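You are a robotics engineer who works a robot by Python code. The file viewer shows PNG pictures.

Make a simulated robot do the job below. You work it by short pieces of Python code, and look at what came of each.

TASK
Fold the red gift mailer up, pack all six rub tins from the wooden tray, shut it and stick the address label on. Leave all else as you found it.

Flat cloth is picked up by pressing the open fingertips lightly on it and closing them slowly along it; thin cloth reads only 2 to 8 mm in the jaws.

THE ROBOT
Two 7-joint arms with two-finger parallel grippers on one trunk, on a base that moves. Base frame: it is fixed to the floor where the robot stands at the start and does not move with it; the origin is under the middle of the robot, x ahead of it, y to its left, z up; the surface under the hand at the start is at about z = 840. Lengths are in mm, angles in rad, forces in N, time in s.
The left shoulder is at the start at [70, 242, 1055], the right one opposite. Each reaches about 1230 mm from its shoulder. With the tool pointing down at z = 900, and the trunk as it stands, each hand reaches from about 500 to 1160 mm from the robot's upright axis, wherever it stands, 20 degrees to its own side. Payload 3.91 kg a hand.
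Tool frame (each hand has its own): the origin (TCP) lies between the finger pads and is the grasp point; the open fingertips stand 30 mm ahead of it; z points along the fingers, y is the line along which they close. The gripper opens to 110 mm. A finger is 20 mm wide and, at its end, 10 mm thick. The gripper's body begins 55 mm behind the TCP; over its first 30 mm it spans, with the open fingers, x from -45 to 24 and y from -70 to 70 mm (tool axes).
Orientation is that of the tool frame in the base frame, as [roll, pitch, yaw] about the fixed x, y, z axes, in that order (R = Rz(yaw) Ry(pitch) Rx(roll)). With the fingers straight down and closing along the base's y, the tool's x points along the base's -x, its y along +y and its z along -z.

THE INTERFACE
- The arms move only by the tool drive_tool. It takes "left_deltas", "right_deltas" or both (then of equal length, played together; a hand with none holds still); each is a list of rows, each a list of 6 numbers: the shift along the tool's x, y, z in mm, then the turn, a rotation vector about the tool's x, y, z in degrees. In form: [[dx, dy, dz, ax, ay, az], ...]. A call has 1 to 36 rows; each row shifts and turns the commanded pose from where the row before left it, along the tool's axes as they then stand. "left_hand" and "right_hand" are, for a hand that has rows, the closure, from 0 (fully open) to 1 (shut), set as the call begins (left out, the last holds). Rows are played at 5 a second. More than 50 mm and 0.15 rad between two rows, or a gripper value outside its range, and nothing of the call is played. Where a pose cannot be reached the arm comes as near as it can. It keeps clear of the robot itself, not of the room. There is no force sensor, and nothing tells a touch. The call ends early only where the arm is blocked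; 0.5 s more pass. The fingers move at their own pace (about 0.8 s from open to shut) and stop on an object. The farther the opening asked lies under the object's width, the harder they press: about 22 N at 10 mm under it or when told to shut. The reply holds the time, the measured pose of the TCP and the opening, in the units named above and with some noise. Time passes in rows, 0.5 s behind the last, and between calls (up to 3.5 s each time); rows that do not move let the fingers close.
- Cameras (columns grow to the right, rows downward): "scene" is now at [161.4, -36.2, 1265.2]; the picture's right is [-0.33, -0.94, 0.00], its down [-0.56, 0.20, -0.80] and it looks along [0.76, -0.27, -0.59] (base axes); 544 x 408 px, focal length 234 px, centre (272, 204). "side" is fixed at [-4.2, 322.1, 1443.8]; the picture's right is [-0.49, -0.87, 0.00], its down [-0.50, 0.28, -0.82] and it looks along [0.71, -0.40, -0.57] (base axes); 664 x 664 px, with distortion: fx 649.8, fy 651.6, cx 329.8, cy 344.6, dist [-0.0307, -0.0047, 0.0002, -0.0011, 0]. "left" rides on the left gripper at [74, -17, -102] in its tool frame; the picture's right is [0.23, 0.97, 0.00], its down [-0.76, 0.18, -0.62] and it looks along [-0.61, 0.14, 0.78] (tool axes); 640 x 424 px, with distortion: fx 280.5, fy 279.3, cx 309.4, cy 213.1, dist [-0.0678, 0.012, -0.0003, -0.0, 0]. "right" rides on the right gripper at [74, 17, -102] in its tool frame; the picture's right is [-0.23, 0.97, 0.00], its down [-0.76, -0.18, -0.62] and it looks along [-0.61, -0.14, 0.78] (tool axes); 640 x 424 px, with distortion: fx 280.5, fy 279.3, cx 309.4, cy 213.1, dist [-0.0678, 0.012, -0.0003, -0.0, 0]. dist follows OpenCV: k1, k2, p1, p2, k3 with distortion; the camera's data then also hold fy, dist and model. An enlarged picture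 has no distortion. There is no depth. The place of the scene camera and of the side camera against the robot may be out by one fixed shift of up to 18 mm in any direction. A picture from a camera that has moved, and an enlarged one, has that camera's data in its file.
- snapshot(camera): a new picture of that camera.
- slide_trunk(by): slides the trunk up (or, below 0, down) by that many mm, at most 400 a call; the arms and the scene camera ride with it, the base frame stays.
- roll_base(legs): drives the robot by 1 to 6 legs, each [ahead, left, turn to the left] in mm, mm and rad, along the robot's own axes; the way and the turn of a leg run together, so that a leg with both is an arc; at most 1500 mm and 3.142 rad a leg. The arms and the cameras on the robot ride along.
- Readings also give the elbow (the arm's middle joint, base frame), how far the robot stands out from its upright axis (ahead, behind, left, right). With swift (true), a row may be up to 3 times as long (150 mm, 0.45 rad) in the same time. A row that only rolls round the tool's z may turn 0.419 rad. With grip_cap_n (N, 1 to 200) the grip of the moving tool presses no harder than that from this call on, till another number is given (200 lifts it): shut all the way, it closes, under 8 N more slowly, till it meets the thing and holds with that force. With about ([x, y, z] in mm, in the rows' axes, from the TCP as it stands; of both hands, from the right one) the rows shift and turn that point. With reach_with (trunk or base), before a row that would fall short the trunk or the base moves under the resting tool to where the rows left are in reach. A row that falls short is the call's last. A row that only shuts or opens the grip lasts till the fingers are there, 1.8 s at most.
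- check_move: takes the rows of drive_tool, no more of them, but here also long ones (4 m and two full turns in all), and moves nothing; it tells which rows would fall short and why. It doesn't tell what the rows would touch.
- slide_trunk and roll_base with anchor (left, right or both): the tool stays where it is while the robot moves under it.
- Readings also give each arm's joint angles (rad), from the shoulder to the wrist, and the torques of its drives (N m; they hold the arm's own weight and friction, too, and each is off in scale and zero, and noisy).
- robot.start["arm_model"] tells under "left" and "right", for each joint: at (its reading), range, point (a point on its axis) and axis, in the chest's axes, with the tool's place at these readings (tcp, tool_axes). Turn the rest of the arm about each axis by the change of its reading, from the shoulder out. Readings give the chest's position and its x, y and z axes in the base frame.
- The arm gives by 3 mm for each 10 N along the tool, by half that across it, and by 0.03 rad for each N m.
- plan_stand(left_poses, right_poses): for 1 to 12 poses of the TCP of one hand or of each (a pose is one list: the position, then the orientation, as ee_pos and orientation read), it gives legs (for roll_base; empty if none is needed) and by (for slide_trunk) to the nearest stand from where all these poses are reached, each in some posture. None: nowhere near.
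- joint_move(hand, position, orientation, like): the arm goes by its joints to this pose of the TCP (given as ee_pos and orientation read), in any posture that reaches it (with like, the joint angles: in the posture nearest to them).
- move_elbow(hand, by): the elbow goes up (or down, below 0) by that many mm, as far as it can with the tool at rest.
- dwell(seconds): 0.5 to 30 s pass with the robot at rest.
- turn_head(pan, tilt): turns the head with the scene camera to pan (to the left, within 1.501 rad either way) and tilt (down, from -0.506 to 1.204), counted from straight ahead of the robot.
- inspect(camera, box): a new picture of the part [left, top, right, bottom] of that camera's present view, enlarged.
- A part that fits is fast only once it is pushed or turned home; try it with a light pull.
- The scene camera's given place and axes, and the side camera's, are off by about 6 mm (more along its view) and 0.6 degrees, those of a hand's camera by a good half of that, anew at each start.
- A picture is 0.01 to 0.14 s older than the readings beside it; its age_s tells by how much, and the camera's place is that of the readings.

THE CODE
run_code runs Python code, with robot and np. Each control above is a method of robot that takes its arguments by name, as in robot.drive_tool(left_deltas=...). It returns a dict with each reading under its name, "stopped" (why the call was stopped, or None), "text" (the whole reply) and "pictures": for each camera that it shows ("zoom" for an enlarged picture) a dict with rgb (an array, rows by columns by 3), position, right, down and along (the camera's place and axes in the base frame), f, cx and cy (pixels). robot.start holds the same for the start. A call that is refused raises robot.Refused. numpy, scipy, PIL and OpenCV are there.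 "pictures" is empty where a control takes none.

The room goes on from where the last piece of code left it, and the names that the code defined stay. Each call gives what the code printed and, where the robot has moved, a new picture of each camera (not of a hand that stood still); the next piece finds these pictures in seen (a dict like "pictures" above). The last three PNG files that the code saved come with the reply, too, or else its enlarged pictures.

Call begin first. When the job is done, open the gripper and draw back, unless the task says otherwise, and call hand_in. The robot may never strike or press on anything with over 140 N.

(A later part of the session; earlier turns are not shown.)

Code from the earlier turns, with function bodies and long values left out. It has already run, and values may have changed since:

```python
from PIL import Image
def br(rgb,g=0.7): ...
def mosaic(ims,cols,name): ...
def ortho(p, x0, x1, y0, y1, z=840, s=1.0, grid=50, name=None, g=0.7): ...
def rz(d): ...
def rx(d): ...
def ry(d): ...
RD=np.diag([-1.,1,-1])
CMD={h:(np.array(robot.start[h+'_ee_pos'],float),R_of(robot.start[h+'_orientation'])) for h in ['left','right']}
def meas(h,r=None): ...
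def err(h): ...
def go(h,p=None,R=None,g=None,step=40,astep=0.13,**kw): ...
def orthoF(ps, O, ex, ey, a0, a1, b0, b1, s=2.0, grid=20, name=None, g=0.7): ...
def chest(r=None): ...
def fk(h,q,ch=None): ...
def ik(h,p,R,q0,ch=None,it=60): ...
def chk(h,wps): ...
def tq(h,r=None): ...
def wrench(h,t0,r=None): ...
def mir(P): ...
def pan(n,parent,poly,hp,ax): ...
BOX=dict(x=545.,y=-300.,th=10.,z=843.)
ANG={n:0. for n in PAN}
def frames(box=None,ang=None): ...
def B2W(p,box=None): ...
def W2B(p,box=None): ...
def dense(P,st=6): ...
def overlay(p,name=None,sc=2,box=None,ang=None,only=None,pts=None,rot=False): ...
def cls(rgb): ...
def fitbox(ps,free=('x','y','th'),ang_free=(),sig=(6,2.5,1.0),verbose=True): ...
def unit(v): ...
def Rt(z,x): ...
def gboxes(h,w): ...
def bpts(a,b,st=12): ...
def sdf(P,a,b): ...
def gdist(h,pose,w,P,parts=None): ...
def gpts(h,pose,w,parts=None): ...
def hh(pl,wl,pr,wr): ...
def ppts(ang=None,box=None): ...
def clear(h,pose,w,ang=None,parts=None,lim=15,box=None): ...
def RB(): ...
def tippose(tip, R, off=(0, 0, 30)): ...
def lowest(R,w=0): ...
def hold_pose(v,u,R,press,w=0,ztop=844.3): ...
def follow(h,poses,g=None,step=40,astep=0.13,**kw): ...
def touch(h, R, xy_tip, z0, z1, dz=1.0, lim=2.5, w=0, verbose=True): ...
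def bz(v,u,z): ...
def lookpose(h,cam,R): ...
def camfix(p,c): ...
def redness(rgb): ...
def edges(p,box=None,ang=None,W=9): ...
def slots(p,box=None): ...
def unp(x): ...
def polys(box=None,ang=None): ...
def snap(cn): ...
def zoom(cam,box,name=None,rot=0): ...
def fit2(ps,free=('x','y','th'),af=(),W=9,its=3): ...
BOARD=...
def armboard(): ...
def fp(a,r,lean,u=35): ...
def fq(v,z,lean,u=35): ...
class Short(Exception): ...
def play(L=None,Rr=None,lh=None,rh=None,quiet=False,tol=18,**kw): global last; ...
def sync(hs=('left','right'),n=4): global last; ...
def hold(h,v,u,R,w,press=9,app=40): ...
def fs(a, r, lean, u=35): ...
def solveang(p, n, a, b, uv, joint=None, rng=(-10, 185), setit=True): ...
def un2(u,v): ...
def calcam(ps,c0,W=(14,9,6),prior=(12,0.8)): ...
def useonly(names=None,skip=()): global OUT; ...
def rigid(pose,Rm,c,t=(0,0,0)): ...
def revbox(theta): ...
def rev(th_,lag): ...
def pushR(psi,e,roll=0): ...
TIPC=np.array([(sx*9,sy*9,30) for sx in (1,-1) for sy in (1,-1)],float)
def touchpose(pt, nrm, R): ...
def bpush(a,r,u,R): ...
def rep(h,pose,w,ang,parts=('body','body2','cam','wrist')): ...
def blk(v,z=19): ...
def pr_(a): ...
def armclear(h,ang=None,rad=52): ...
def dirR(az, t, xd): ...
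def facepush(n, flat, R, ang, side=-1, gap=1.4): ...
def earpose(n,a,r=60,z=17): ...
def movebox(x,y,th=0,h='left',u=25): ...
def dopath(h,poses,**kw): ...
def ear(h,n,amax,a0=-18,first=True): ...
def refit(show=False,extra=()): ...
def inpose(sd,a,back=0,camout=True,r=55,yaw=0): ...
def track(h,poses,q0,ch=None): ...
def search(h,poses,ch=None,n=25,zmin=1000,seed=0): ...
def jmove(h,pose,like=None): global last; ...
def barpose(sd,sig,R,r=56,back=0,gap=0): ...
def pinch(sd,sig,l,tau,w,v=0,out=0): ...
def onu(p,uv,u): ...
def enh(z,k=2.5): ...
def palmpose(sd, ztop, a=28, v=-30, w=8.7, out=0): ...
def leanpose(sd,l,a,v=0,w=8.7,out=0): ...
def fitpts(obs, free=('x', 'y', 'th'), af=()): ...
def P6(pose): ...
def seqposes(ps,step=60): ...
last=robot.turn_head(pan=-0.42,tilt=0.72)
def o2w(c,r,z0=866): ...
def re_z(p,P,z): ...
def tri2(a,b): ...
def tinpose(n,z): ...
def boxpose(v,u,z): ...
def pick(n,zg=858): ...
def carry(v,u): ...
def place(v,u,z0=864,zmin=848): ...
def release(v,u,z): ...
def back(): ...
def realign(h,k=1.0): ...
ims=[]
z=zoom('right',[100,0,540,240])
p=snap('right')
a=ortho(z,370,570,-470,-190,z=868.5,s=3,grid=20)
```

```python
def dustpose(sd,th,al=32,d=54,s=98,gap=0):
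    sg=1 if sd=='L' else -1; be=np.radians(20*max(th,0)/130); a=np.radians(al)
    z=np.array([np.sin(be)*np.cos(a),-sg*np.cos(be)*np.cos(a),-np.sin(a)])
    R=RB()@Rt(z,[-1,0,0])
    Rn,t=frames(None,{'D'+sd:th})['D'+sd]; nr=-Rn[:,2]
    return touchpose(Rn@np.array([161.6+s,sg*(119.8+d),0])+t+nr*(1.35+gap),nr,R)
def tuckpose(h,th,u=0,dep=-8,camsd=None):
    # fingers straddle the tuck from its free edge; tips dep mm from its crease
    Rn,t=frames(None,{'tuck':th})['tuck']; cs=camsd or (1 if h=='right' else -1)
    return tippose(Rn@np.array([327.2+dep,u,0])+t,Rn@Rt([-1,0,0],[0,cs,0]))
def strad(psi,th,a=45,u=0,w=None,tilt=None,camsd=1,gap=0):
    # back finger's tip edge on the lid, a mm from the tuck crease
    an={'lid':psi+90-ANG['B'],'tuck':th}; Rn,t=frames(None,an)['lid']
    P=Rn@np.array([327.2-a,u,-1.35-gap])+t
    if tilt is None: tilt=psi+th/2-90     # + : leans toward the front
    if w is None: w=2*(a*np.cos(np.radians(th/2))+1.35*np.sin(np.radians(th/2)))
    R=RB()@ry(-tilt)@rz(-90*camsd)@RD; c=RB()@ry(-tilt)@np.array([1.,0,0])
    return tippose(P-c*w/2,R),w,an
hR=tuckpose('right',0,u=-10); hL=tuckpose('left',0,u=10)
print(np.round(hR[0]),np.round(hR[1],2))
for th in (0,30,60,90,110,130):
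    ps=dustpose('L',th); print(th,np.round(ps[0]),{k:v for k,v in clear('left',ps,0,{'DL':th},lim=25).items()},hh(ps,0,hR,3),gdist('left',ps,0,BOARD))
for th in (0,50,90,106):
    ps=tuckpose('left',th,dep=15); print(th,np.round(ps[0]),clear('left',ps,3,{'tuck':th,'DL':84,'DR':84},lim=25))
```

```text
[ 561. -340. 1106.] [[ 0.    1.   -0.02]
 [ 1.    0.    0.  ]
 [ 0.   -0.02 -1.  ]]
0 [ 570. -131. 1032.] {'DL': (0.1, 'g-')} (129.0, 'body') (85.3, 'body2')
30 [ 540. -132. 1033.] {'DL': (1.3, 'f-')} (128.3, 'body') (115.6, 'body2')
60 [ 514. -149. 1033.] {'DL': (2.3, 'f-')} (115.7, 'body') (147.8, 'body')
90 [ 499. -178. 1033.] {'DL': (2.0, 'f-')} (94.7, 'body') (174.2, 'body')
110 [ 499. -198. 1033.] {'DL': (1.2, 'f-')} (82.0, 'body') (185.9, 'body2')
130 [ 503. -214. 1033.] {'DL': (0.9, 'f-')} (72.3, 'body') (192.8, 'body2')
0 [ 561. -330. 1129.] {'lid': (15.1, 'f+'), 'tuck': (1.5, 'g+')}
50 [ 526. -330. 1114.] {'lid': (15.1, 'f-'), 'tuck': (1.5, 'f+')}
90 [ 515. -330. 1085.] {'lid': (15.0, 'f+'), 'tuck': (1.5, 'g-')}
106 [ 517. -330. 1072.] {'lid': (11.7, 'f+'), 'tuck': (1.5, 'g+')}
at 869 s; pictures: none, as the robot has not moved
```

```python
def up(p,d): return (p[0]+np.array(d,float),p[1])
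def backstop(h='left',u=0,gap=0,z=35,w=80):
    R=RB()@ry(8)@rz(180)@RD
    return tippose(B2W([84.8+1.35+1.2+10+gap,u,z]),R)
qL=[1.6,0.9,-1.6,1.9,-1.5,1.57,-2.3]; qR=qL
qL=last['left_joint angles']; qR=last['right_joint angles']; print(qL,qR)
T={}
T['L dust']=('left',[(np.array([400.,0,1100]),RD)]+[dustpose('L',t) for t in (0,30,60,90,130)])
T['R dust']=('right',[(np.array([400.,-660,1100]),RD)]+[dustpose('R',t) for t in (0,30,60,90,130)])
T['R hold']=('right',[(np.array([400.,-500,1200]),RD),up(hR,[0,0,100]),hR])
T['L hold+tuck']=('left',[(np.array([400.,-160,1200]),RD),up(hL,[0,0,100])]+[tuckpose('left',t,dep=15) for t in (0,30,60,90,106)])
hL2=tuckpose('left',0,camsd=1); 
T['R tuck']=('right',[(np.array([400.,-500,1200]),RD),up(hR,[0,0,100])]+[tuckpose('right',t,dep=15) for t in (0,30,60,90,106)])
T['R close']=('right',[(np.array([400.,-500,1200]),RD)]+[strad(0,68,w=110,tilt=0)[0],strad(50,68,w=110)[0],strad(50,104)[0],strad(70,104)[0],strad(90,90,w=110,tilt=0)[0]])
T['L stop']=('left',[(np.array([400.,-100,1100]),RD),(np.array([500.,-100,1100]),rz(90)@RD),up(backstop(),[20,0,150]),backstop()])
for bx,by in [(-250,-330),(-330,-330),(-400,-330)]:
    ch=(np.array([bx+8.,by-7,1252]),np.eye(3))
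    for k,(h,ps) in T.items():
        w_,m,E,qs=track(h,seqposes(ps),qL if h=='left' else qR,ch)
        print(bx,k,round(w_,3),round(m,2),np.round(qs[-1],1),np.round(E[-1]))
```

```text
[2.264, 1.328, -1.957, 2.431, -1.251, 1.639, -2.054] [1.543, 0.698, -1.602, 2.36, -1.799, 1.567, -1.48]
-250 L dust 0.0 0.1 [ 1.7  0.9 -2.   2.  -0.9  0.3 -2.5] [ 169.  318. 1300.]
-250 R dust 0.001 0.27 [ 1.3  1.  -1.5  2.  -1.4  0.5 -2.2] [ 153. -999. 1176.]
-250 R hold 0.0 0.3 [ 1.7  0.4 -1.6  1.6 -1.5  1.6 -0.4] [ 321. -778. 1303.]
-250 L hold+tuck 0.22 0.0 [ 2.1 -0.1 -2.6  2.  -2.9  1.8  1.2] [ 302. -148. 1493.]
-250 R tuck 0.195 0.0 [ 2.1 -0.1 -2.6  2.  -2.9  1.8  1.2] [ 303. -517. 1490.]
-250 R close 0.0 0.3 [ 1.5  0.5 -1.7  2.  -1.7  1.4 -0.1] [ 305. -817. 1226.]
-250 L stop 0.001 0.31 [ 1.8  0.3 -2.3  1.4 -1.1  1.1  0.9] [ 341.   14. 1352.]
-330 L dust 0.0 0.06 [ 1.7  0.9 -1.9  1.8 -0.8  0.4 -2.7] [ 122.  289. 1275.]
-330 R dust 0.0 0.21 [ 1.3  0.9 -1.4  1.8 -1.3  0.6 -2.4] [ 108. -964. 1157.]
-330 R hold 0.0 0.3 [ 1.6  0.4 -1.6  1.3 -1.5  1.6 -0.6] [ 256. -735. 1297.]
-330 L hold+tuck 0.261 0.0 [ 2.1 -0.  -2.6  1.9 -2.9  1.7  1.2] [ 230. -137. 1479.]
-330 R tuck 0.239 0.0 [ 2.  -0.1 -2.6  1.9 -2.9  1.7  1.2] [ 231. -528. 1476.]
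-330 R close 0.0 0.3 [ 1.5  0.5 -1.7  1.8 -1.7  1.4 -0.2] [ 233. -800. 1227.]
-330 L stop 0.001 0.31 [ 1.7  0.2 -2.3  1.2 -1.   1.2  0.8] [ 272.  -28. 1325.]
-400 L dust 0.0 0.02 [ 1.6  0.8 -1.9  1.6 -0.6  0.5 -2.8] [  85.  253. 1271.]
-400 R dust 0.0 0.14 [ 1.3  0.8 -1.4  1.6 -1.2  0.7 -2.5] [  71. -926. 1143.]
-400 R hold 0.0 0.3 [ 1.6  0.3 -1.6  1.1 -1.5  1.6 -0.7] [ 200. -683. 1289.]
-400 L hold+tuck 0.287 0.0 [ 2.  -0.  -2.6  1.7 -2.9  1.5  1.2] [ 169. -131. 1458.]
-400 R tuck 0.268 0.0 [ 2.  -0.  -2.6  1.7 -2.9  1.5  1.1] [ 170. -533. 1456.]
-400 R close 0.0 0.3 [ 1.5  0.4 -1.7  1.6 -1.6  1.4 -0.4] [ 173. -777. 1223.]
-400 L stop 0.001 0.31 [ 1.7  0.1 -2.3  0.9 -0.9  1.3  0.6] [ 210.  -78. 1286.]
at 869 s; pictures: none, as the robot has not moved
```

```python
def tuckpose(h,th,u=0,dep=-8,camsd=None,gam=0,lean=0):
    sg=1 if h=='left' else -1
    Rn,t=frames(None,{'tuck':th,'lid':ANG['lid']-lean})['tuck']; cs=camsd or -sg; g=np.radians(gam)
    return tippose(Rn@np.array([327.2+dep,u,0])+t,Rn@Rt([-np.cos(g),-sg*np.sin(g),0],[0,cs,0]))
ch=(np.array([-300+8.,-337,1252]),np.eye(3))
for gam in (0,20,35):
  for cs in (-1,1):
    ps=seqposes([up(tuckpose('left',0,dep=15,gam=gam,camsd=cs),[0,0,90])]+[tuckpose('left',t,dep=15,gam=gam,camsd=cs) for t in (0,30,60,90,106)])
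    o=search('left',ps,ch,n=14)
    print(gam,cs,len(o))
    for m,E,qs in o[:2]: print('   ',round(m,2),np.round(qs[0],2),np.round(qs[-1],2),np.round(E[0]),np.round(E[-1]))
```

```text
0 -1 0
0 1 7
    0.19 [ 1.97  0.35 -1.91  1.4   2.   -1.47 -0.61] [ 1.83  0.28 -2.38  1.93 -0.19 -1.73  0.75] [ 251.   58. 1449.] [ 284.   28. 1369.]
    0.18 [ 1.61  0.37 -1.35  1.4   1.59 -1.83 -0.53] [ 1.35  0.53 -1.78  1.93 -0.57 -1.52  0.25] [ 285.   67. 1288.] [ 243.  147. 1145.]
20 -1 0
20 1 6
    0.48 [ 1.9   0.48 -1.82  1.46  2.11 -1.25 -0.68] [ 1.54  0.61 -2.    1.96 -0.66 -1.2   0.46] [ 239.  126. 1410.] [ 231.  189. 1227.]
    0.44 [ 1.56  0.48 -1.29  1.46  1.74 -1.56 -0.56] [ 1.05  0.67 -1.41  1.96 -0.73 -0.93  0.09] [ 266.  123. 1260.] [ 163.  211. 1040.]
35 -1 4
    0.0 [ 2.08  0.48 -2.16  1.5  -0.55  0.92 -0.99] [ 1.92  0.43 -2.51  1.94 -0.77 -1.21 -2.19] [ 207.  130. 1481.] [ 248.  113. 1401.]
    0.0 [ 2.3   0.28 -2.57  1.5   0.01  0.84 -1.37] [ 1.92  0.43 -2.51  1.94 -0.77 -1.21 -2.19] [ 180.   36. 1582.] [ 248.  113. 1401.]
35 1 5
    0.51 [ 1.82  0.57 -1.75  1.5   2.21 -1.1  -0.76] [ 1.1   0.74 -1.43  1.94 -0.83 -0.61  0.25] [ 229.  168. 1369.] [ 151.  244. 1068.]
    0.47 [ 1.86  0.57 -1.8   1.5   2.25 -1.07 -0.78] [ 1.14  0.74 -1.48  1.94 -0.84 -0.63  0.28] [ 227.  166. 1384.] [ 156.  245. 1082.]
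at 869 s; pictures: none, as the robot has not moved
```

```python
last=robot.roll_base(legs=[[-230,-60,0]]); sync(); print(last['stopped'],last['robot x, y, heading'])
last=robot.turn_head(pan=0.0,tilt=0.65)
follow('right',[(np.array([300.,-430,1230]),RD)],g=1-36/110)
hR=tuckpose('right',0,u=-5,dep=-5)
chk('right',[(np.array([450.,-360,1230]),hR[1]),up(hR,[0,0,110]),hR])
follow('right',[(np.array([450.,-360,1230]),hR[1]),up(hR,[0,0,110])])
p=snap('right'); overlay(p,'a.png',sc=1.5)
ps=zoom('scene',[200,80,360,220]); overlay(ps,'b.png',sc=1.5)
```

```text
None [-298.0, -329.9, 0.005]
right [ 299.8 -430.8 1230.2] err [-0.2 -0.8  0.2] [0.  0.1 0.1] w 35.7
right every row is in reach
right [ 560.9 -331.2 1220.8] err [0.1 3.8 1.7] [ 0.1 -0.3  0.1] w 35.7
at 881 s; pictures: scene, right, left, side, a.png, b.png
```

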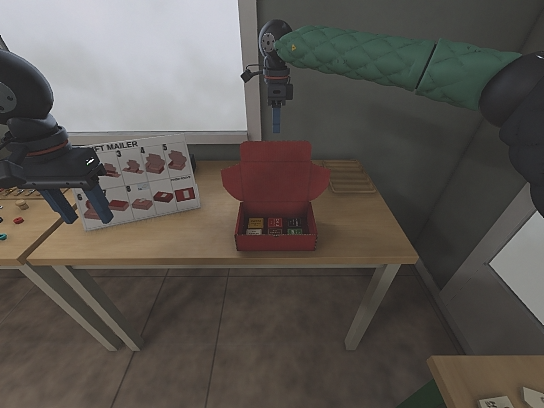

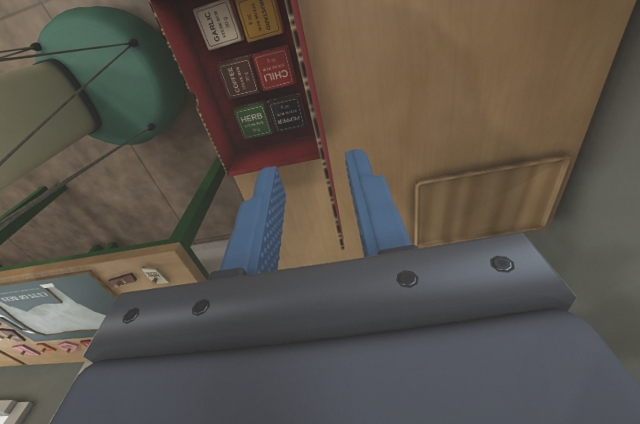

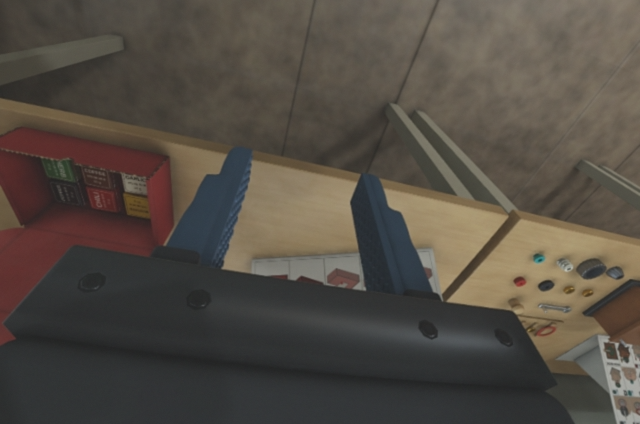

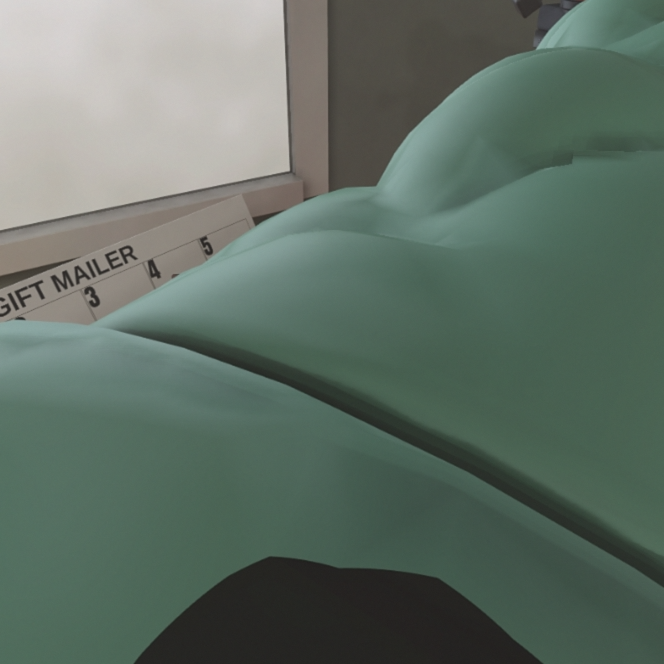

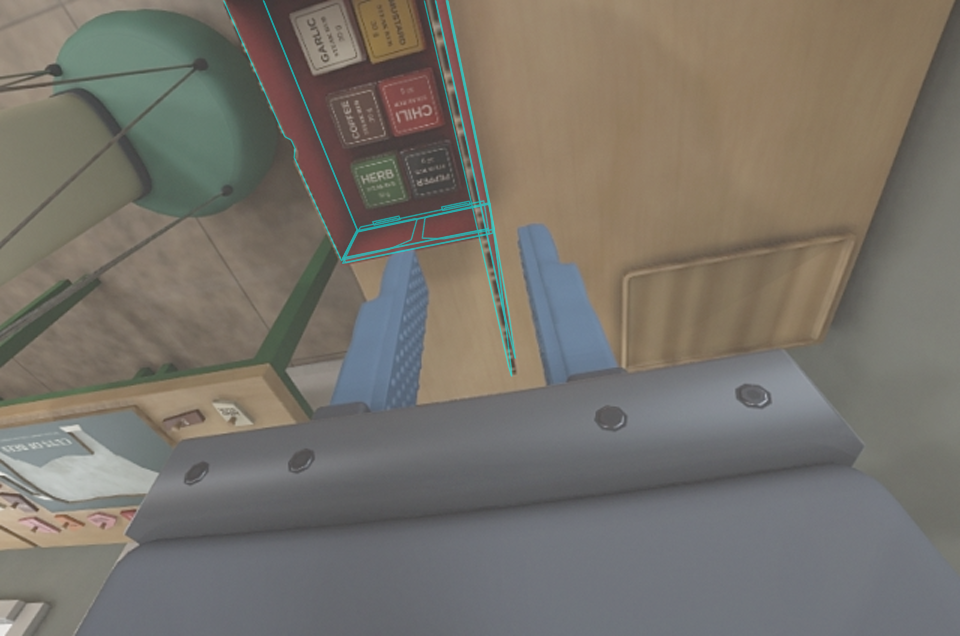

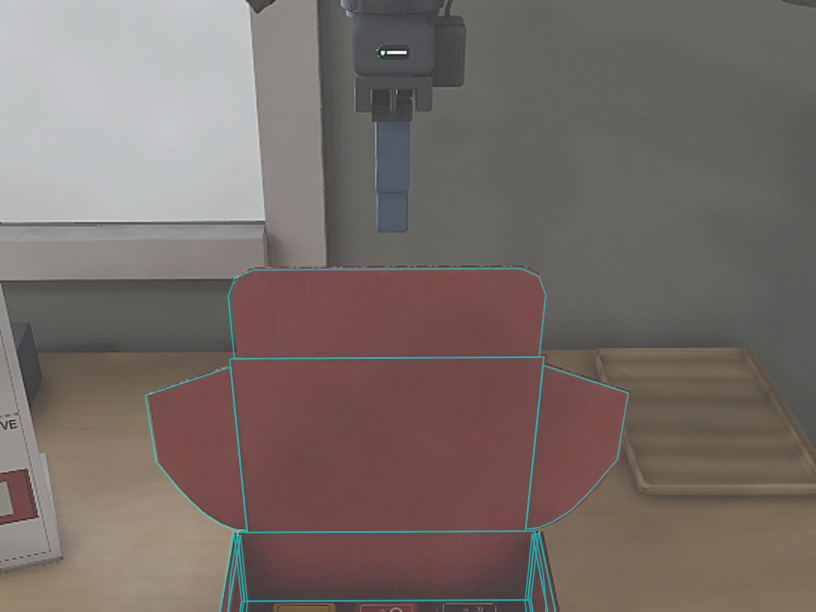

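```python
realign('right',0.7)
follow('right',[hR],step=25)
play(Rr=[hR]*4,rh=1.0)
d0=dustpose('L',0,gap=8); dpre=up(d0,[0,60,25])
way=[(np.array([330.,-20,1150]),RD),up(dpre,[-110,0,40]),dpre,d0]
for w_ in way[1:]: print(gdist('left',w_,0,BOARD),clear('left',w_,0,lim=30))
arc=[dustpose('L',t) for t in range(0,131,10)]
chk('left',way+arc)
```

```text
right realign [0.1 3.8 1.7] [ 0.1 -0.3  0.1]
right [ 560.2 -337.6 1111. ] err [-0.6 -2.6  1.9] [-0.1 -0.2  0.1] w 35.7
right [ 560.5 -337.4 1110.6] err [-0.3 -2.4  1.5] [-0.1  0.   0.1] w 2.7
(183.7, 'body2') {}
(72.8, 'body2') {}
(78.6, 'body2') {'DL': (8.1, 'g-')}
left every row is in reach
at 884 s; pictures: scene, right, side
```

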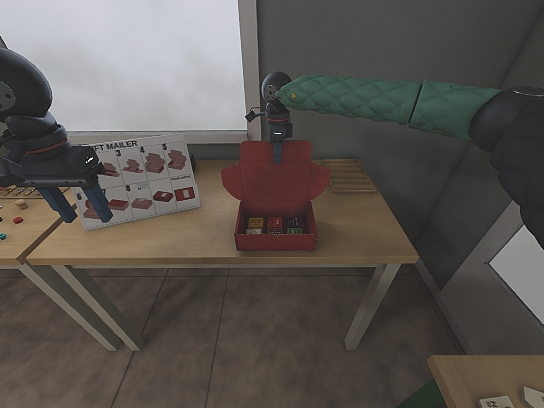

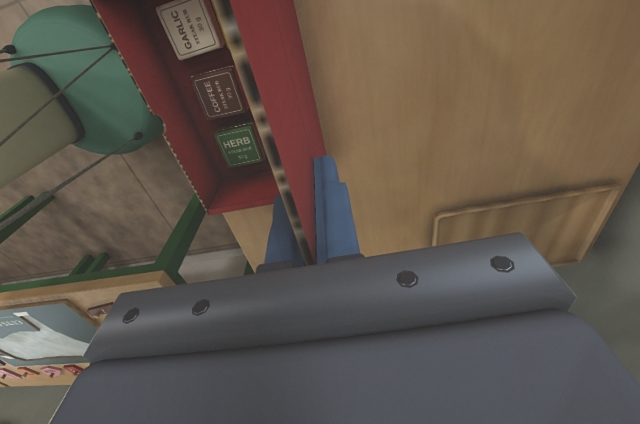

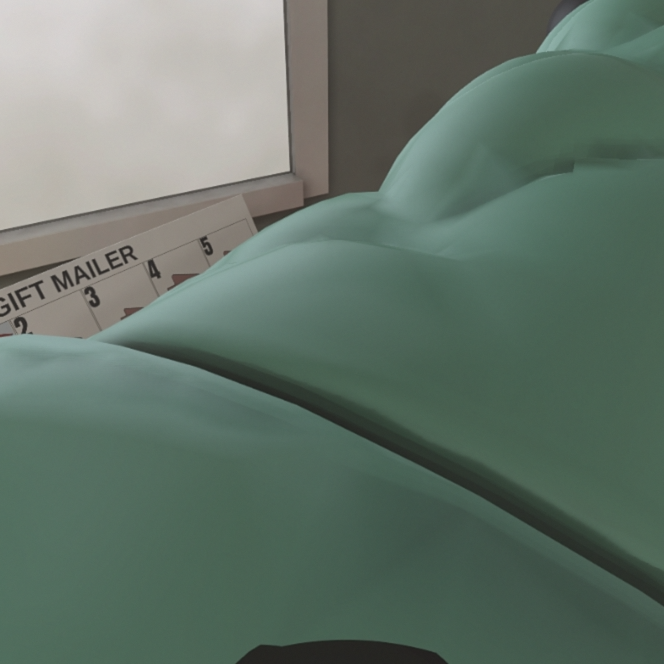

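```python
follow('left',way[:2],g=1.0); realign('left',0.6); print(armboard())
follow('left',way[2:],step=20); print(armboard(),last['left_elbow'])
p=snap('left'); overlay(p,'a.png',sc=1.5)
```

```text
left [ 466.6  -67.6 1096.6] err [-1.1  3.2 -0.4] [-0.1 -0.2  0.1] w 0.0
left realign [-1.1  3.2 -0.4] [-0.1 -0.2  0.1]
(204, array([  48. ,  378. , 1262.8]))
left [ 578.  -133.  1033.4] err [ 0.3 -2.2  1.4] [ 0.  -0.2 -0.1] w 0.0
(99, array([ 150.6,  298.6, 1208.1])) [150.6, 298.6, 1208.1]
at 891 s; pictures: scene, left, side, a.png
```

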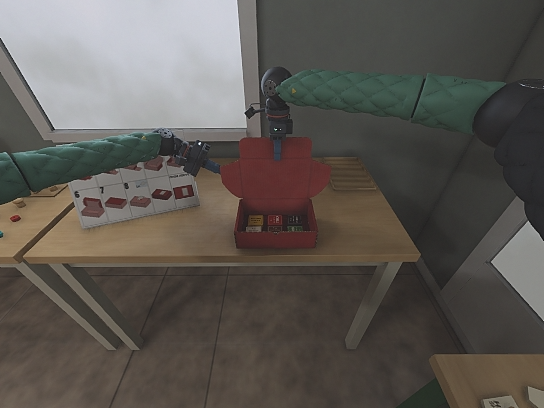

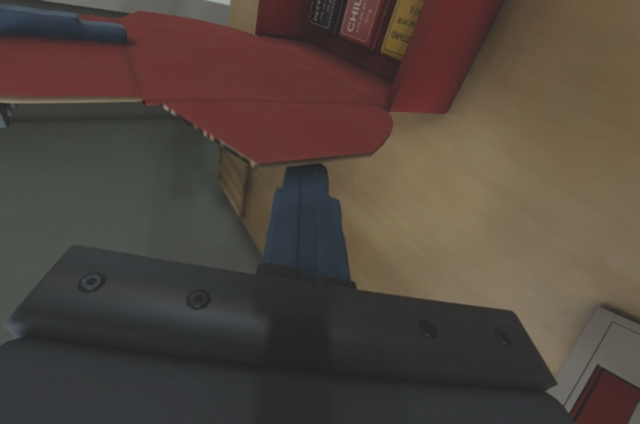

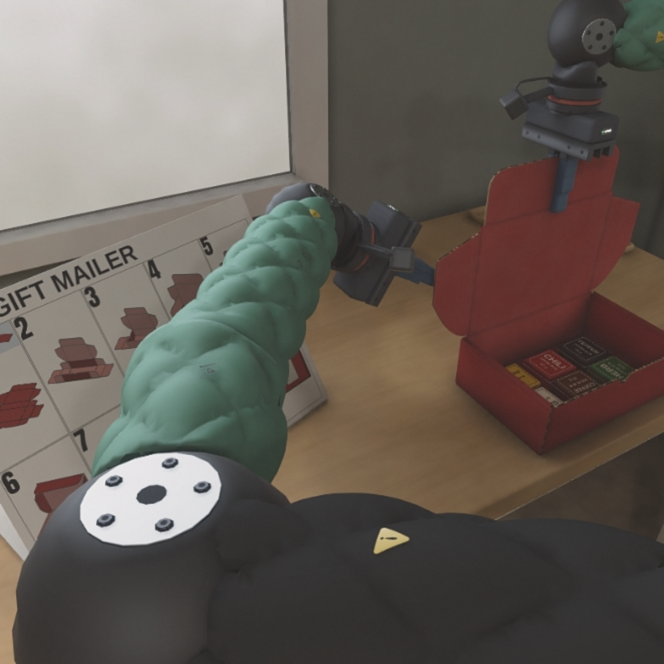

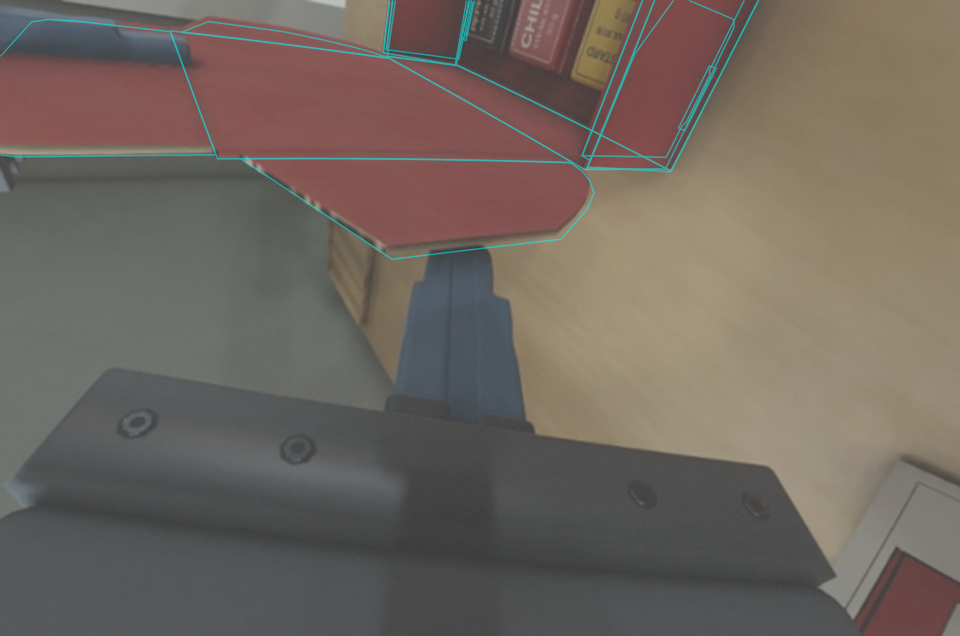

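```python
follow('left',arc[:10],step=10)
p1=snap('left'); s1=zoom('scene',[200,120,360,260])
follow('left',arc[10:],step=8)
p2=snap('left'); s2=zoom('scene',[200,120,360,260])
follow('left',[dustpose('L',t) for t in range(120,59,-15)]+[dustpose('L',60,gap=15)],step=15)
p3=snap('left'); s3=zoom('scene',[200,120,360,260])
mosaic([overlay(p1,sc=1,ang={'DL':90}),overlay(s1,sc=1,ang={'DL':90}),overlay(p2,sc=1,ang={'DL':130}),overlay(s2,sc=1,ang={'DL':130}),overlay(p3,sc=1,ang={'DL':84}),overlay(s3,sc=1,ang={'DL':84})],2,'a.png')
```

```text
left [ 500.4 -179.6 1034.5] err [ 1.3 -1.9  1.2] [ 0.  -0.2 -0.1] w 0.0
left [ 503.  -215.3 1034.7] err [-0.4 -1.1  1.5] [-0.3 -0.  -0. ] w 0.0
left [ 522.5 -136.3 1033.7] err [ 1.2 -0.7  0.7] [ 0.1  0.1 -0.3] w 0.0
at 899 s; pictures: scene, left, side, a.png
```

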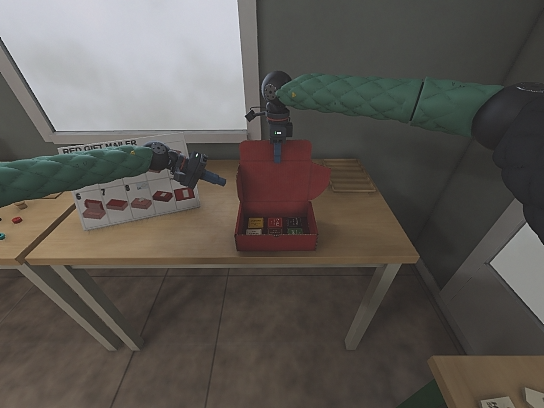

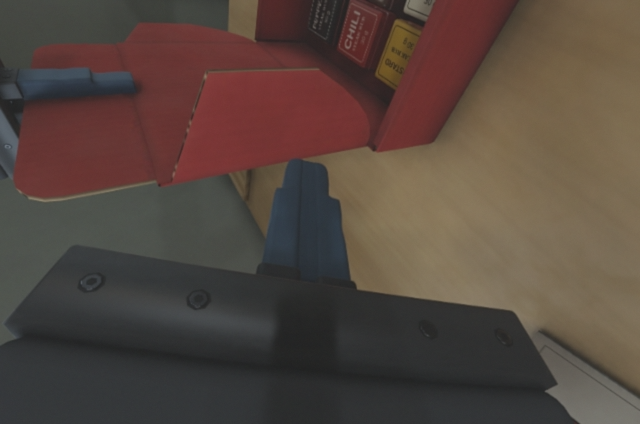

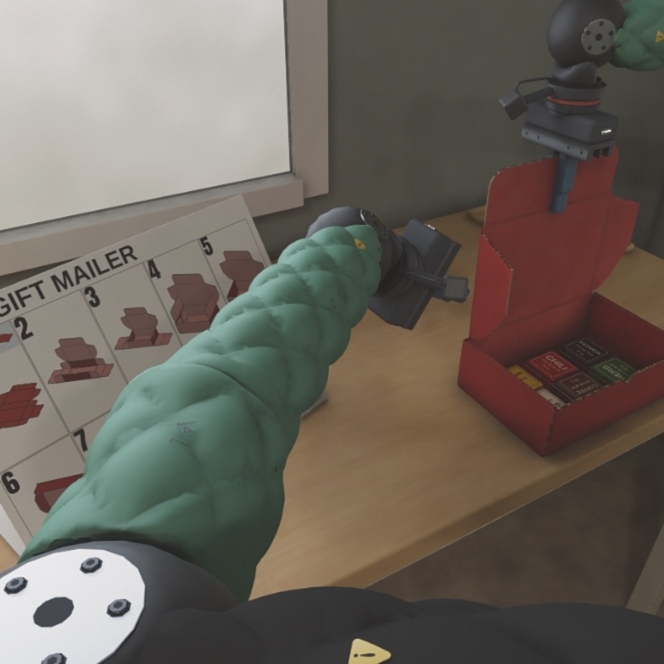

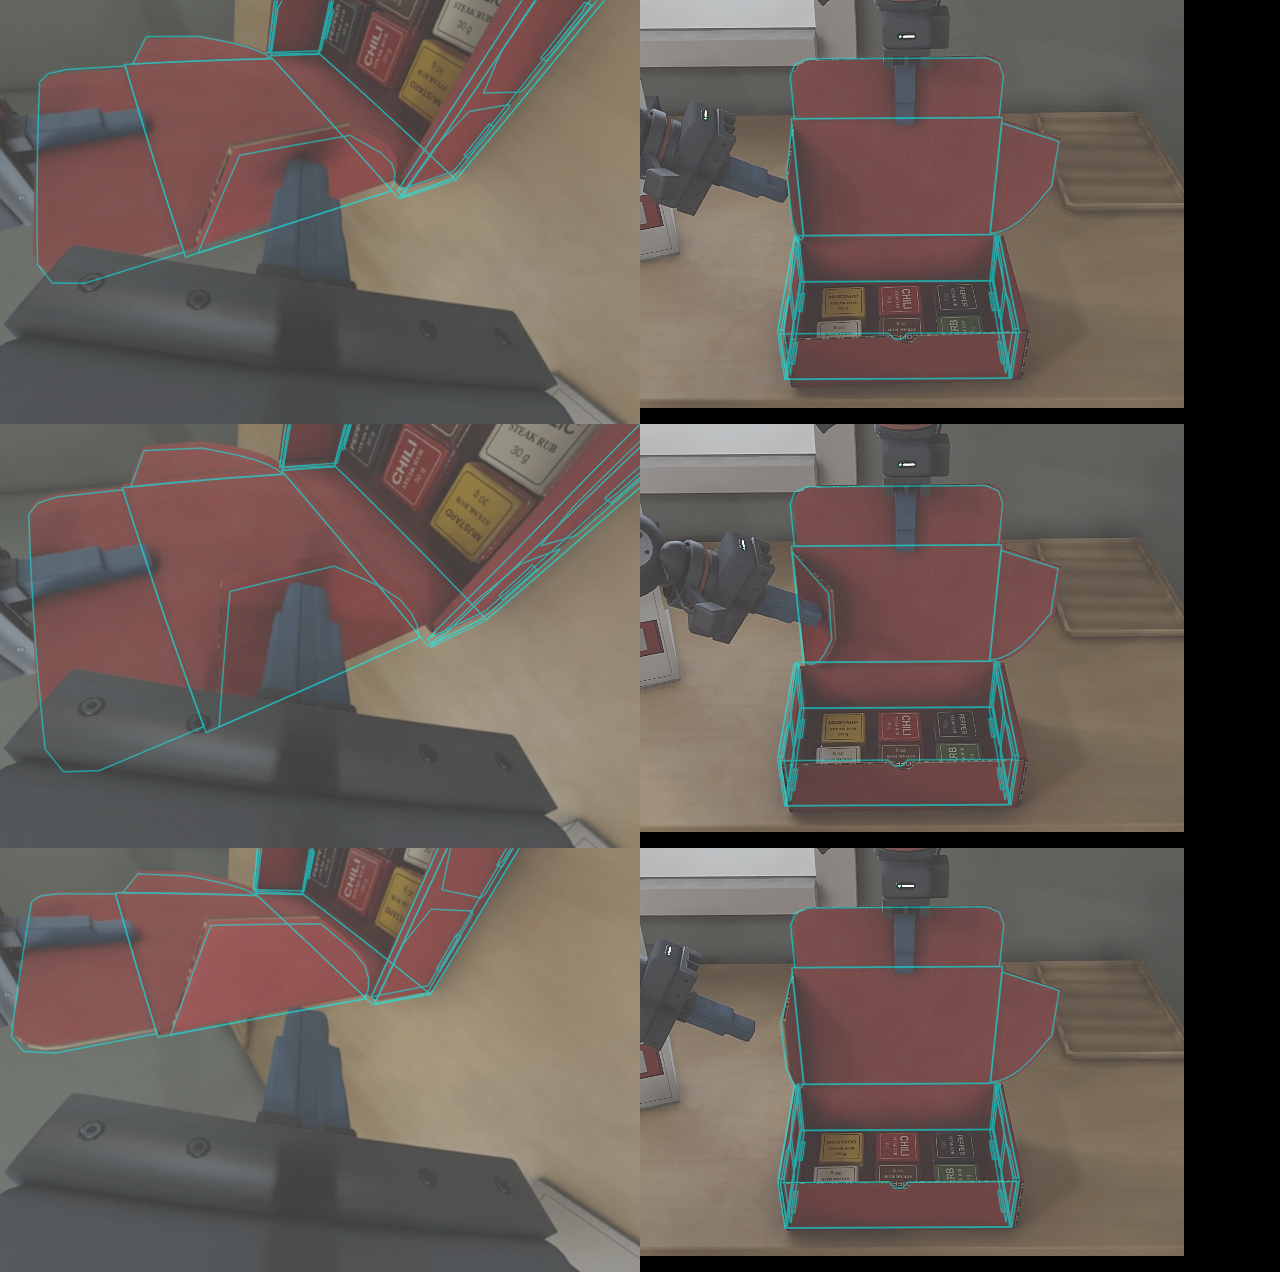

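```python
ANG['DL']=84
follow('left',[up(CMD['left'],[-120,40,70]),(np.array([300.,-20,1200]),RD)],g=1-36/110)
play(Rr=[hR]*3,rh=1-36/110)
follow('right',[up(hR,[0,0,110]),(np.array([450.,-520,1230]),rz(-45)@RD),(np.array([330.,-660,1150]),RD)])
hL=tuckpose('left',0,dep=14,gam=18,camsd=1)
st=up(hL,[-280,170,100])
o=search('left',seqposes([st,up(hL,[0,0,100]),hL]+[tuckpose('left',t,dep=14,gam=18,camsd=1) for t in (30,60,90,106)]),chest(last),n=20)
for m,E,qs in o[:4]: print('   ',round(m,2),np.round(qs[0],2),np.round(qs[-1],2),np.round(E[0]),np.round(E[-1]))
print(np.round(st[0]),last['left_joint angles'])
for th in (0,60,90,106): print(th,clear('left',tuckpose('left',th,dep=14,gam=18,camsd=1),3,{'tuck':th,'DL':84,'DR':84},lim=30))
s3=zoom('scene',[210,125,345,260]); overlay(s3,'a.png')
```

```text
left [ 299.4  -24.5 1198.2] err [-0.6 -4.5 -1.8] [ 0.1 -0.2 -0.2] w 36.0
right [ 560.7 -338.2 1110.2] err [-0.1 -3.2  1.1] [-0.   0.   0.1] w 35.6
right [ 329.7 -663.6 1150.4] err [-0.3 -3.6  0.4] [ 0.  -0.5  0.1] w 35.6
    0.3 [ 1.39  0.96 -1.03  2.21  1.84 -1.65 -0.29] [ 0.99  0.63 -1.33  1.96 -0.74 -0.94  0.03] [ 107.  335. 1217.] [ 158.  202. 1013.]
    0.3 [ 1.59  1.01 -1.26  2.21  1.9  -1.53 -0.32] [ 1.16  0.65 -1.54  1.96 -0.72 -1.04  0.16] [  90.  350. 1275.] [ 187.  210. 1079.]
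    0.3 [ 2.21  0.99 -1.99  2.21  2.08 -1.2  -0.47] [ 1.67  0.53 -2.16  1.96 -0.59 -1.33  0.56] [  42.  344. 1440.] [ 254.  157. 1284.]
    0.3 [ 2.02  1.02 -1.77  2.21  2.01 -1.31 -0.42] [ 1.53  0.59 -1.99  1.96 -0.64 -1.25  0.44] [  57.  353. 1388.] [ 238.  185. 1224.]
[ 281. -151. 1227.] [2.047, 1.134, -1.82, 2.201, -1.312, 1.602, -2.101]
0 {'lid': (11.1, 'f+'), 'tuck': (1.5, 'g+')}
60 {'lid': (11.1, 'f-'), 'tuck': (1.5, 'f-')}
90 {'lid': (10.9, 'f-'), 'tuck': (1.5, 'g+'), 'DL': (24.1, 'cam')}
106 {'lid': (7.6, 'f-'), 'tuck': (1.5, 'f+'), 'DL': (8.5, 'cam')}
at 908 s; pictures: scene, right, left, side, a.png
```

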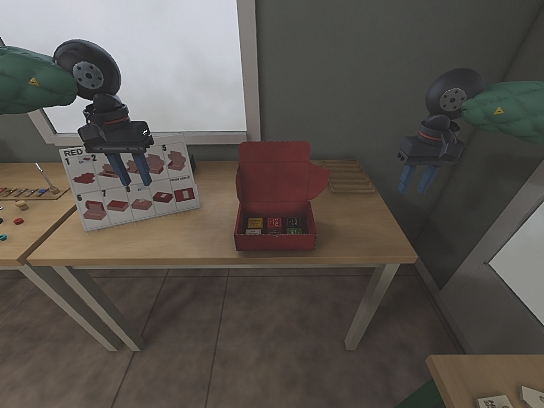

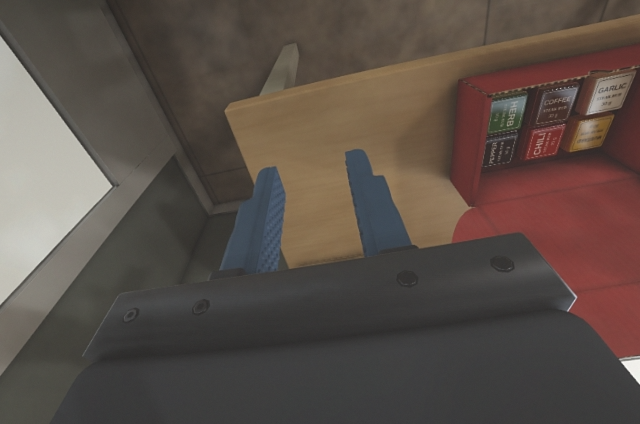

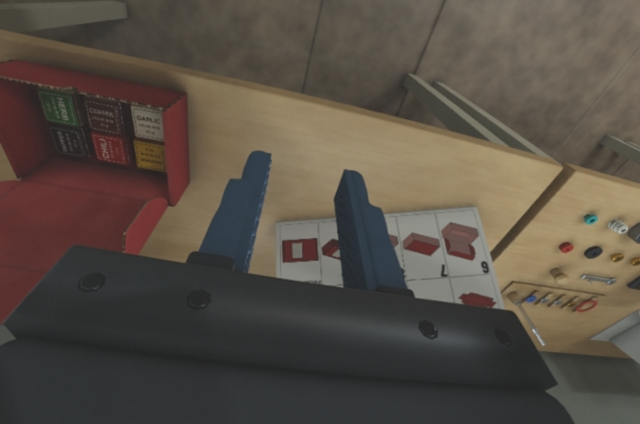

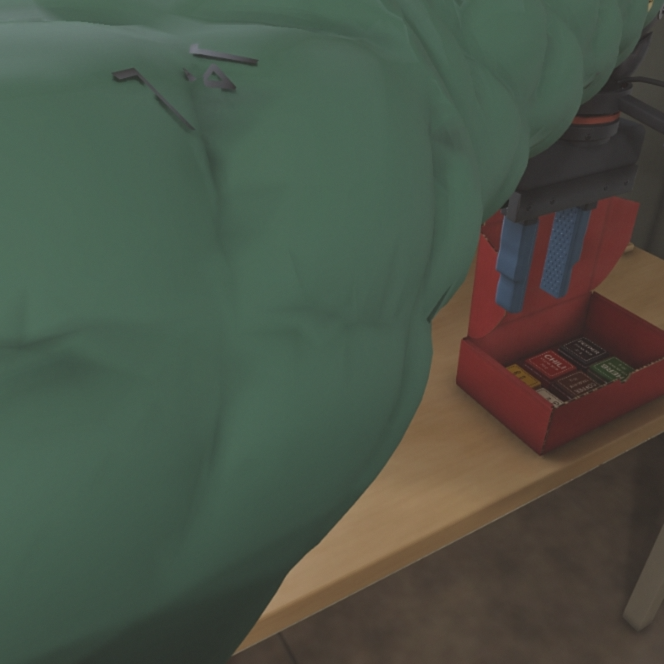

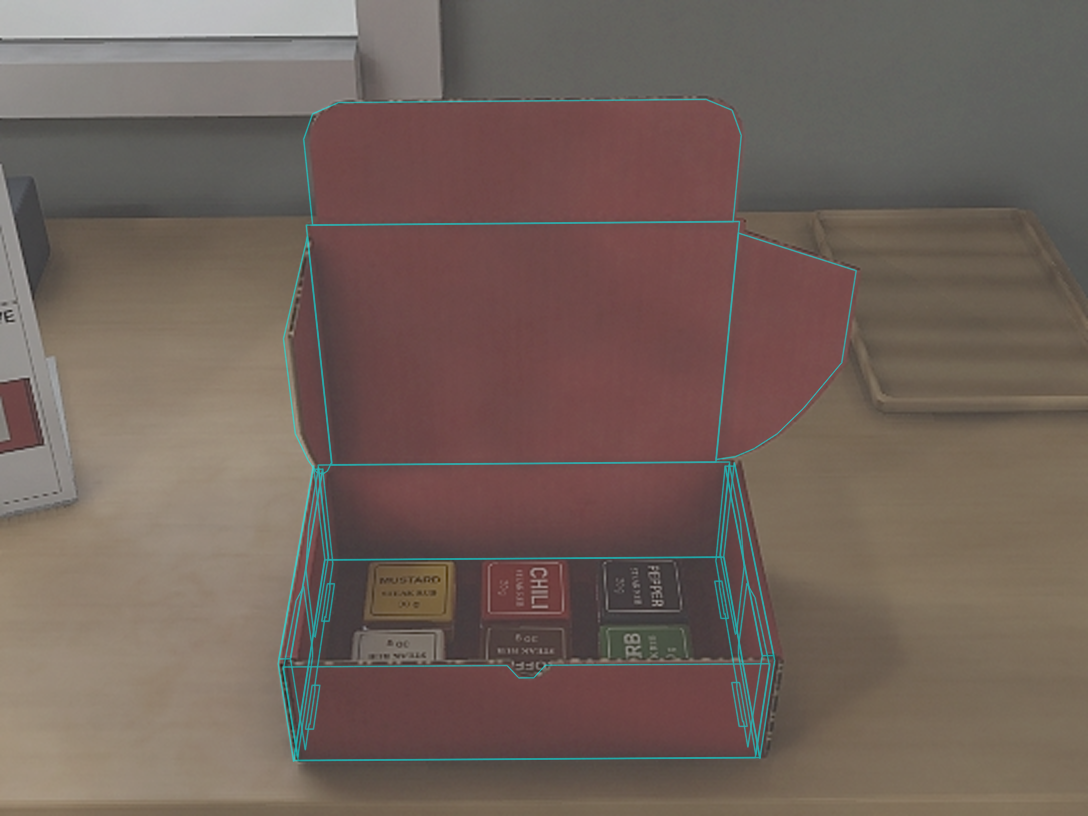

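```python
BOX['y']=-331.5; ANG['DL']=85
realign('right',0.8)
go('left',np.array([230.,0,1220]),RD)
TK=dict(u=-20,gam=18,camsd=1)
hL=tuckpose('left',0,dep=3,**TK)
st=(np.array([250.,-80,1240]),hL[1])
jmove('left',st,[1.8,1.01,-1.5,2.21,1.95,-1.42,-0.37])
pre=(hL[0]-hL[1][:,2]*105,hL[1])
print(clear('left',hL,3,lim=20))
chk('left',[up(pre,[-100,20,20]),pre,hL]+[tuckpose('left',t,dep=14,**TK) for t in (0,20,40,60,80,95,106)])
```

```text
right realign [-0.3 -3.6  0.4] [ 0.  -0.5  0.1]
left [ 228.    -2.9 1220.9] err [-2.  -2.9  0.9] [ 0.1 -0.2 -0.2] w 36.0
left (array([ 0.6, -0.9,  0.3]), array([0. , 0.1, 0. ])) [1.794, 1.189, -1.422, 2.272, 2.016, -1.506, -0.44] [1.2, 403.4, 1308.9] None
{'lid': (1.5, 'f+'), 'tuck': (1.5, 'g+')}
left every row is in reach
at 916 s; pictures: scene, left, side
```

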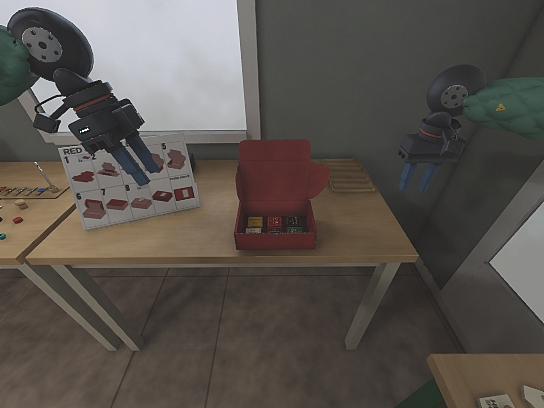

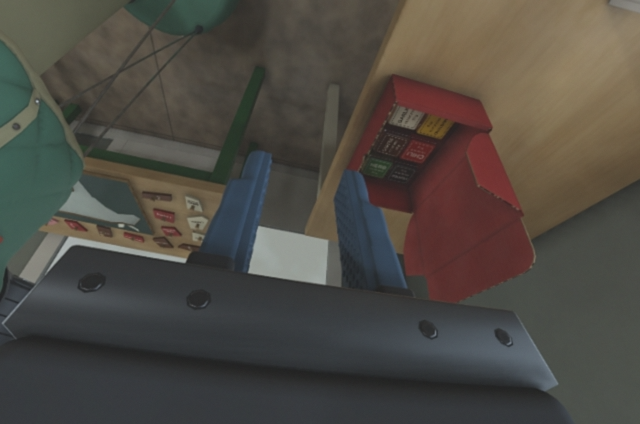

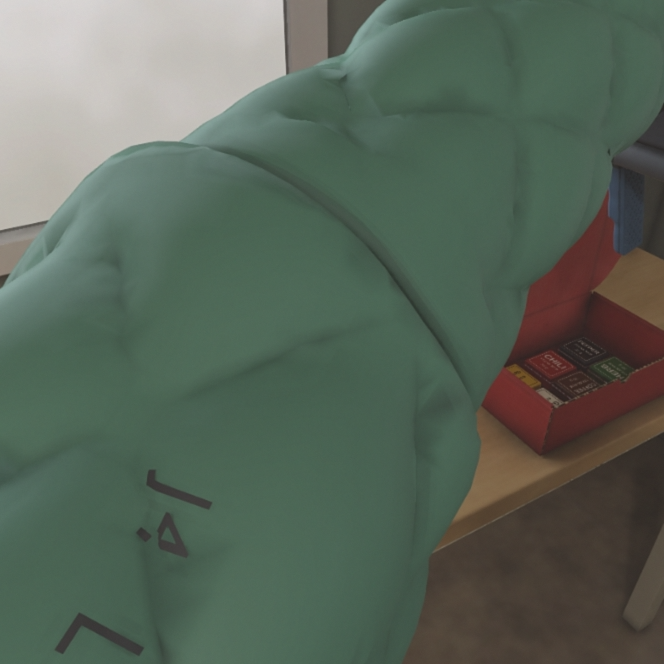

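```python
hL=tuckpose('left',0,dep=8,**TK); pre=(hL[0]-hL[1][:,2]*95,hL[1])
follow('left',[up(pre,[-100,20,20]),pre])
p=snap('left'); im1=overlay(p,sc=1)
follow('left',[hL],step=25)
play(L=[hL]*4,lh=1.0)
d0=dustpose('R',0,gap=8); dpre=up(d0,[0,-60,25])
way=[up(dpre,[-110,0,40]),dpre,d0]; arc=[dustpose('R',t) for t in range(0,131,10)]
print(hh(hL,3,arc[-1],0)); chk('right',way+arc)
follow('right',way[:1],g=1.0); follow('right',way[1:],step=20)
mosaic([im1,overlay(snap('right'),sc=1)],2,'a.png')
```

```text
left [ 564.1 -314.5 1210.8] err [ 1.5 -1.6 -0.1] [0.  0.1 0. ] w 36.0
left [ 561.5 -342.7 1119. ] err [ 0.5 -0.5 -1.6] [0.  0.1 0. ] w 36.0
left [ 561.5 -342.9 1119.5] err [ 0.5 -0.7 -1.1] [0.2 0.  0.1] w 3.0
(94.4, 'f-')
right every row is in reach
right [ 467.7 -590.1 1096.9] err [ 0.   0.6 -0.1] [ 0.1 -0.4  0.1] w 0.0
right [ 577.2 -531.3 1032.2] err [-0.5 -0.6  0.2] [ 0.1 -0.4  0.1] w 0.0
at 928 s; pictures: scene, right, left, side, a.png
```

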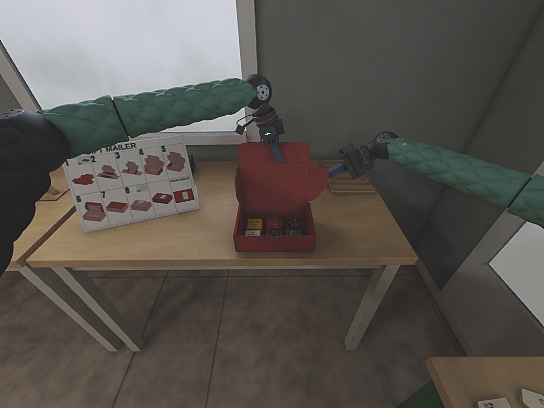

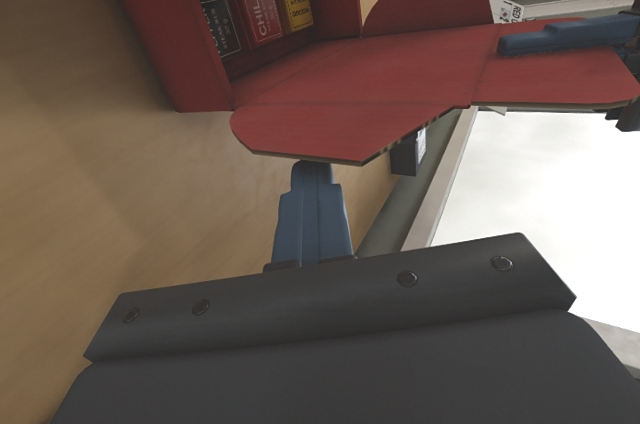

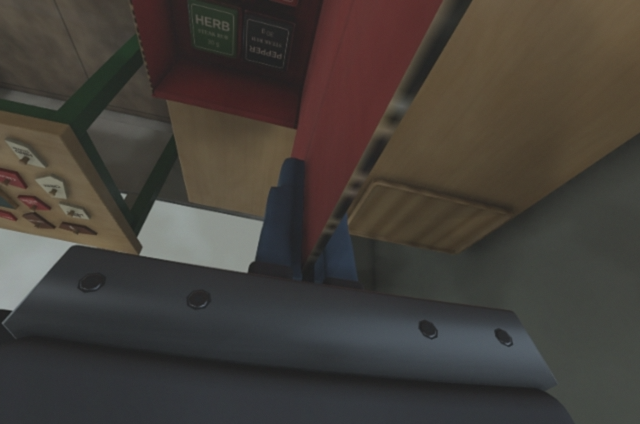

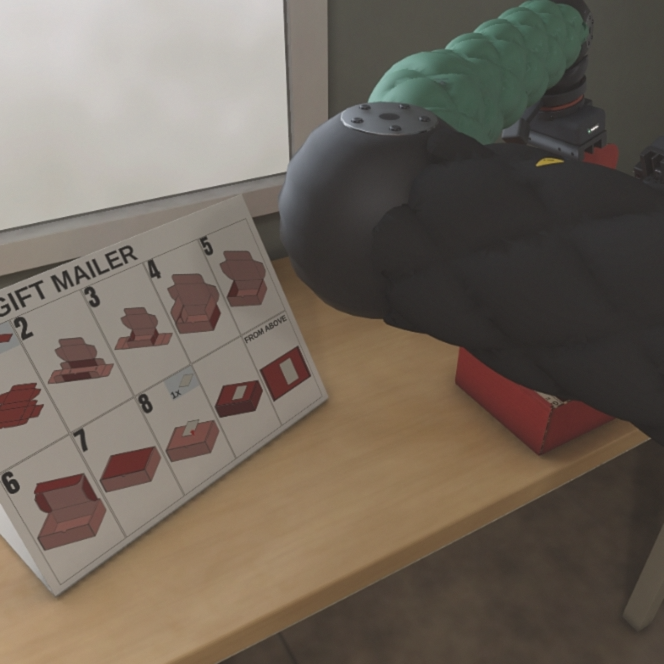

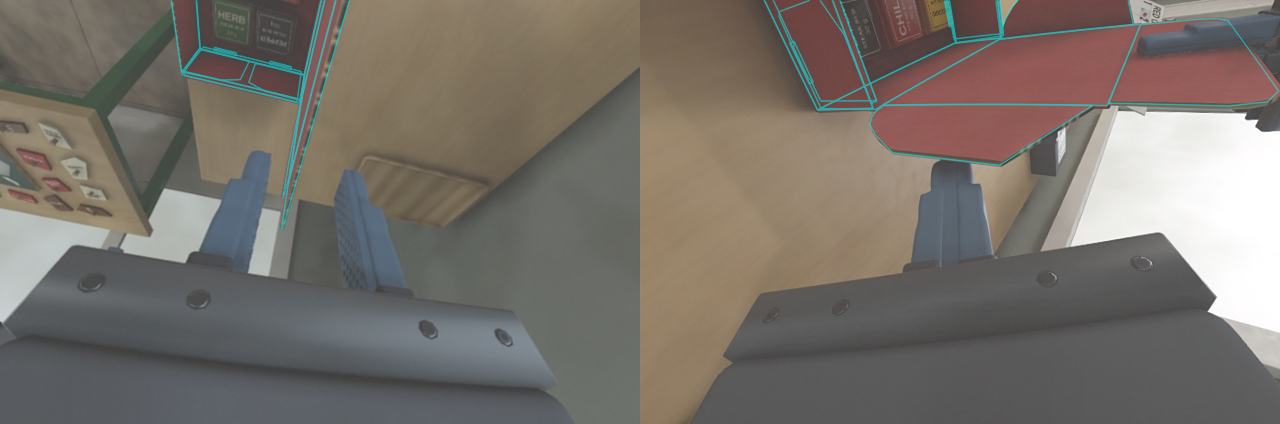

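```python
follow('right',arc[:10],step=10)
follow('right',arc[10:]+[dustpose('R',131)],step=8)
p2=snap('right'); s2=zoom('scene',[200,120,360,260])
follow('right',[dustpose('R',t) for t in range(120,59,-15)]+[dustpose('R',60,gap=15)],step=15)
ANG['DR']=85
p3=snap('right'); s3=zoom('scene',[210,125,345,260])
mosaic([overlay(p2,sc=1,ang={'DR':130}),overlay(s2,sc=1,ang={'DR':130}),overlay(p3,sc=1)],2,'a.png'); overlay(s3,'b.png')
```

```text
right [ 498.7 -483.7 1034.1] err [-0.4  0.1  0.8] [ 0.2 -0.4  0.1] w 0.0
right [ 503.3 -448.5 1032.8] err [-0.5 -1.9 -0.4] [0.2 0.  0.2] w 0.0
right [ 520.3 -526.2 1032.5] err [-1.  -0.3 -0.5] [ 0.3 -0.2  0.2] w 0.0
at 936 s; pictures: scene, right, side, a.png, b.png
```

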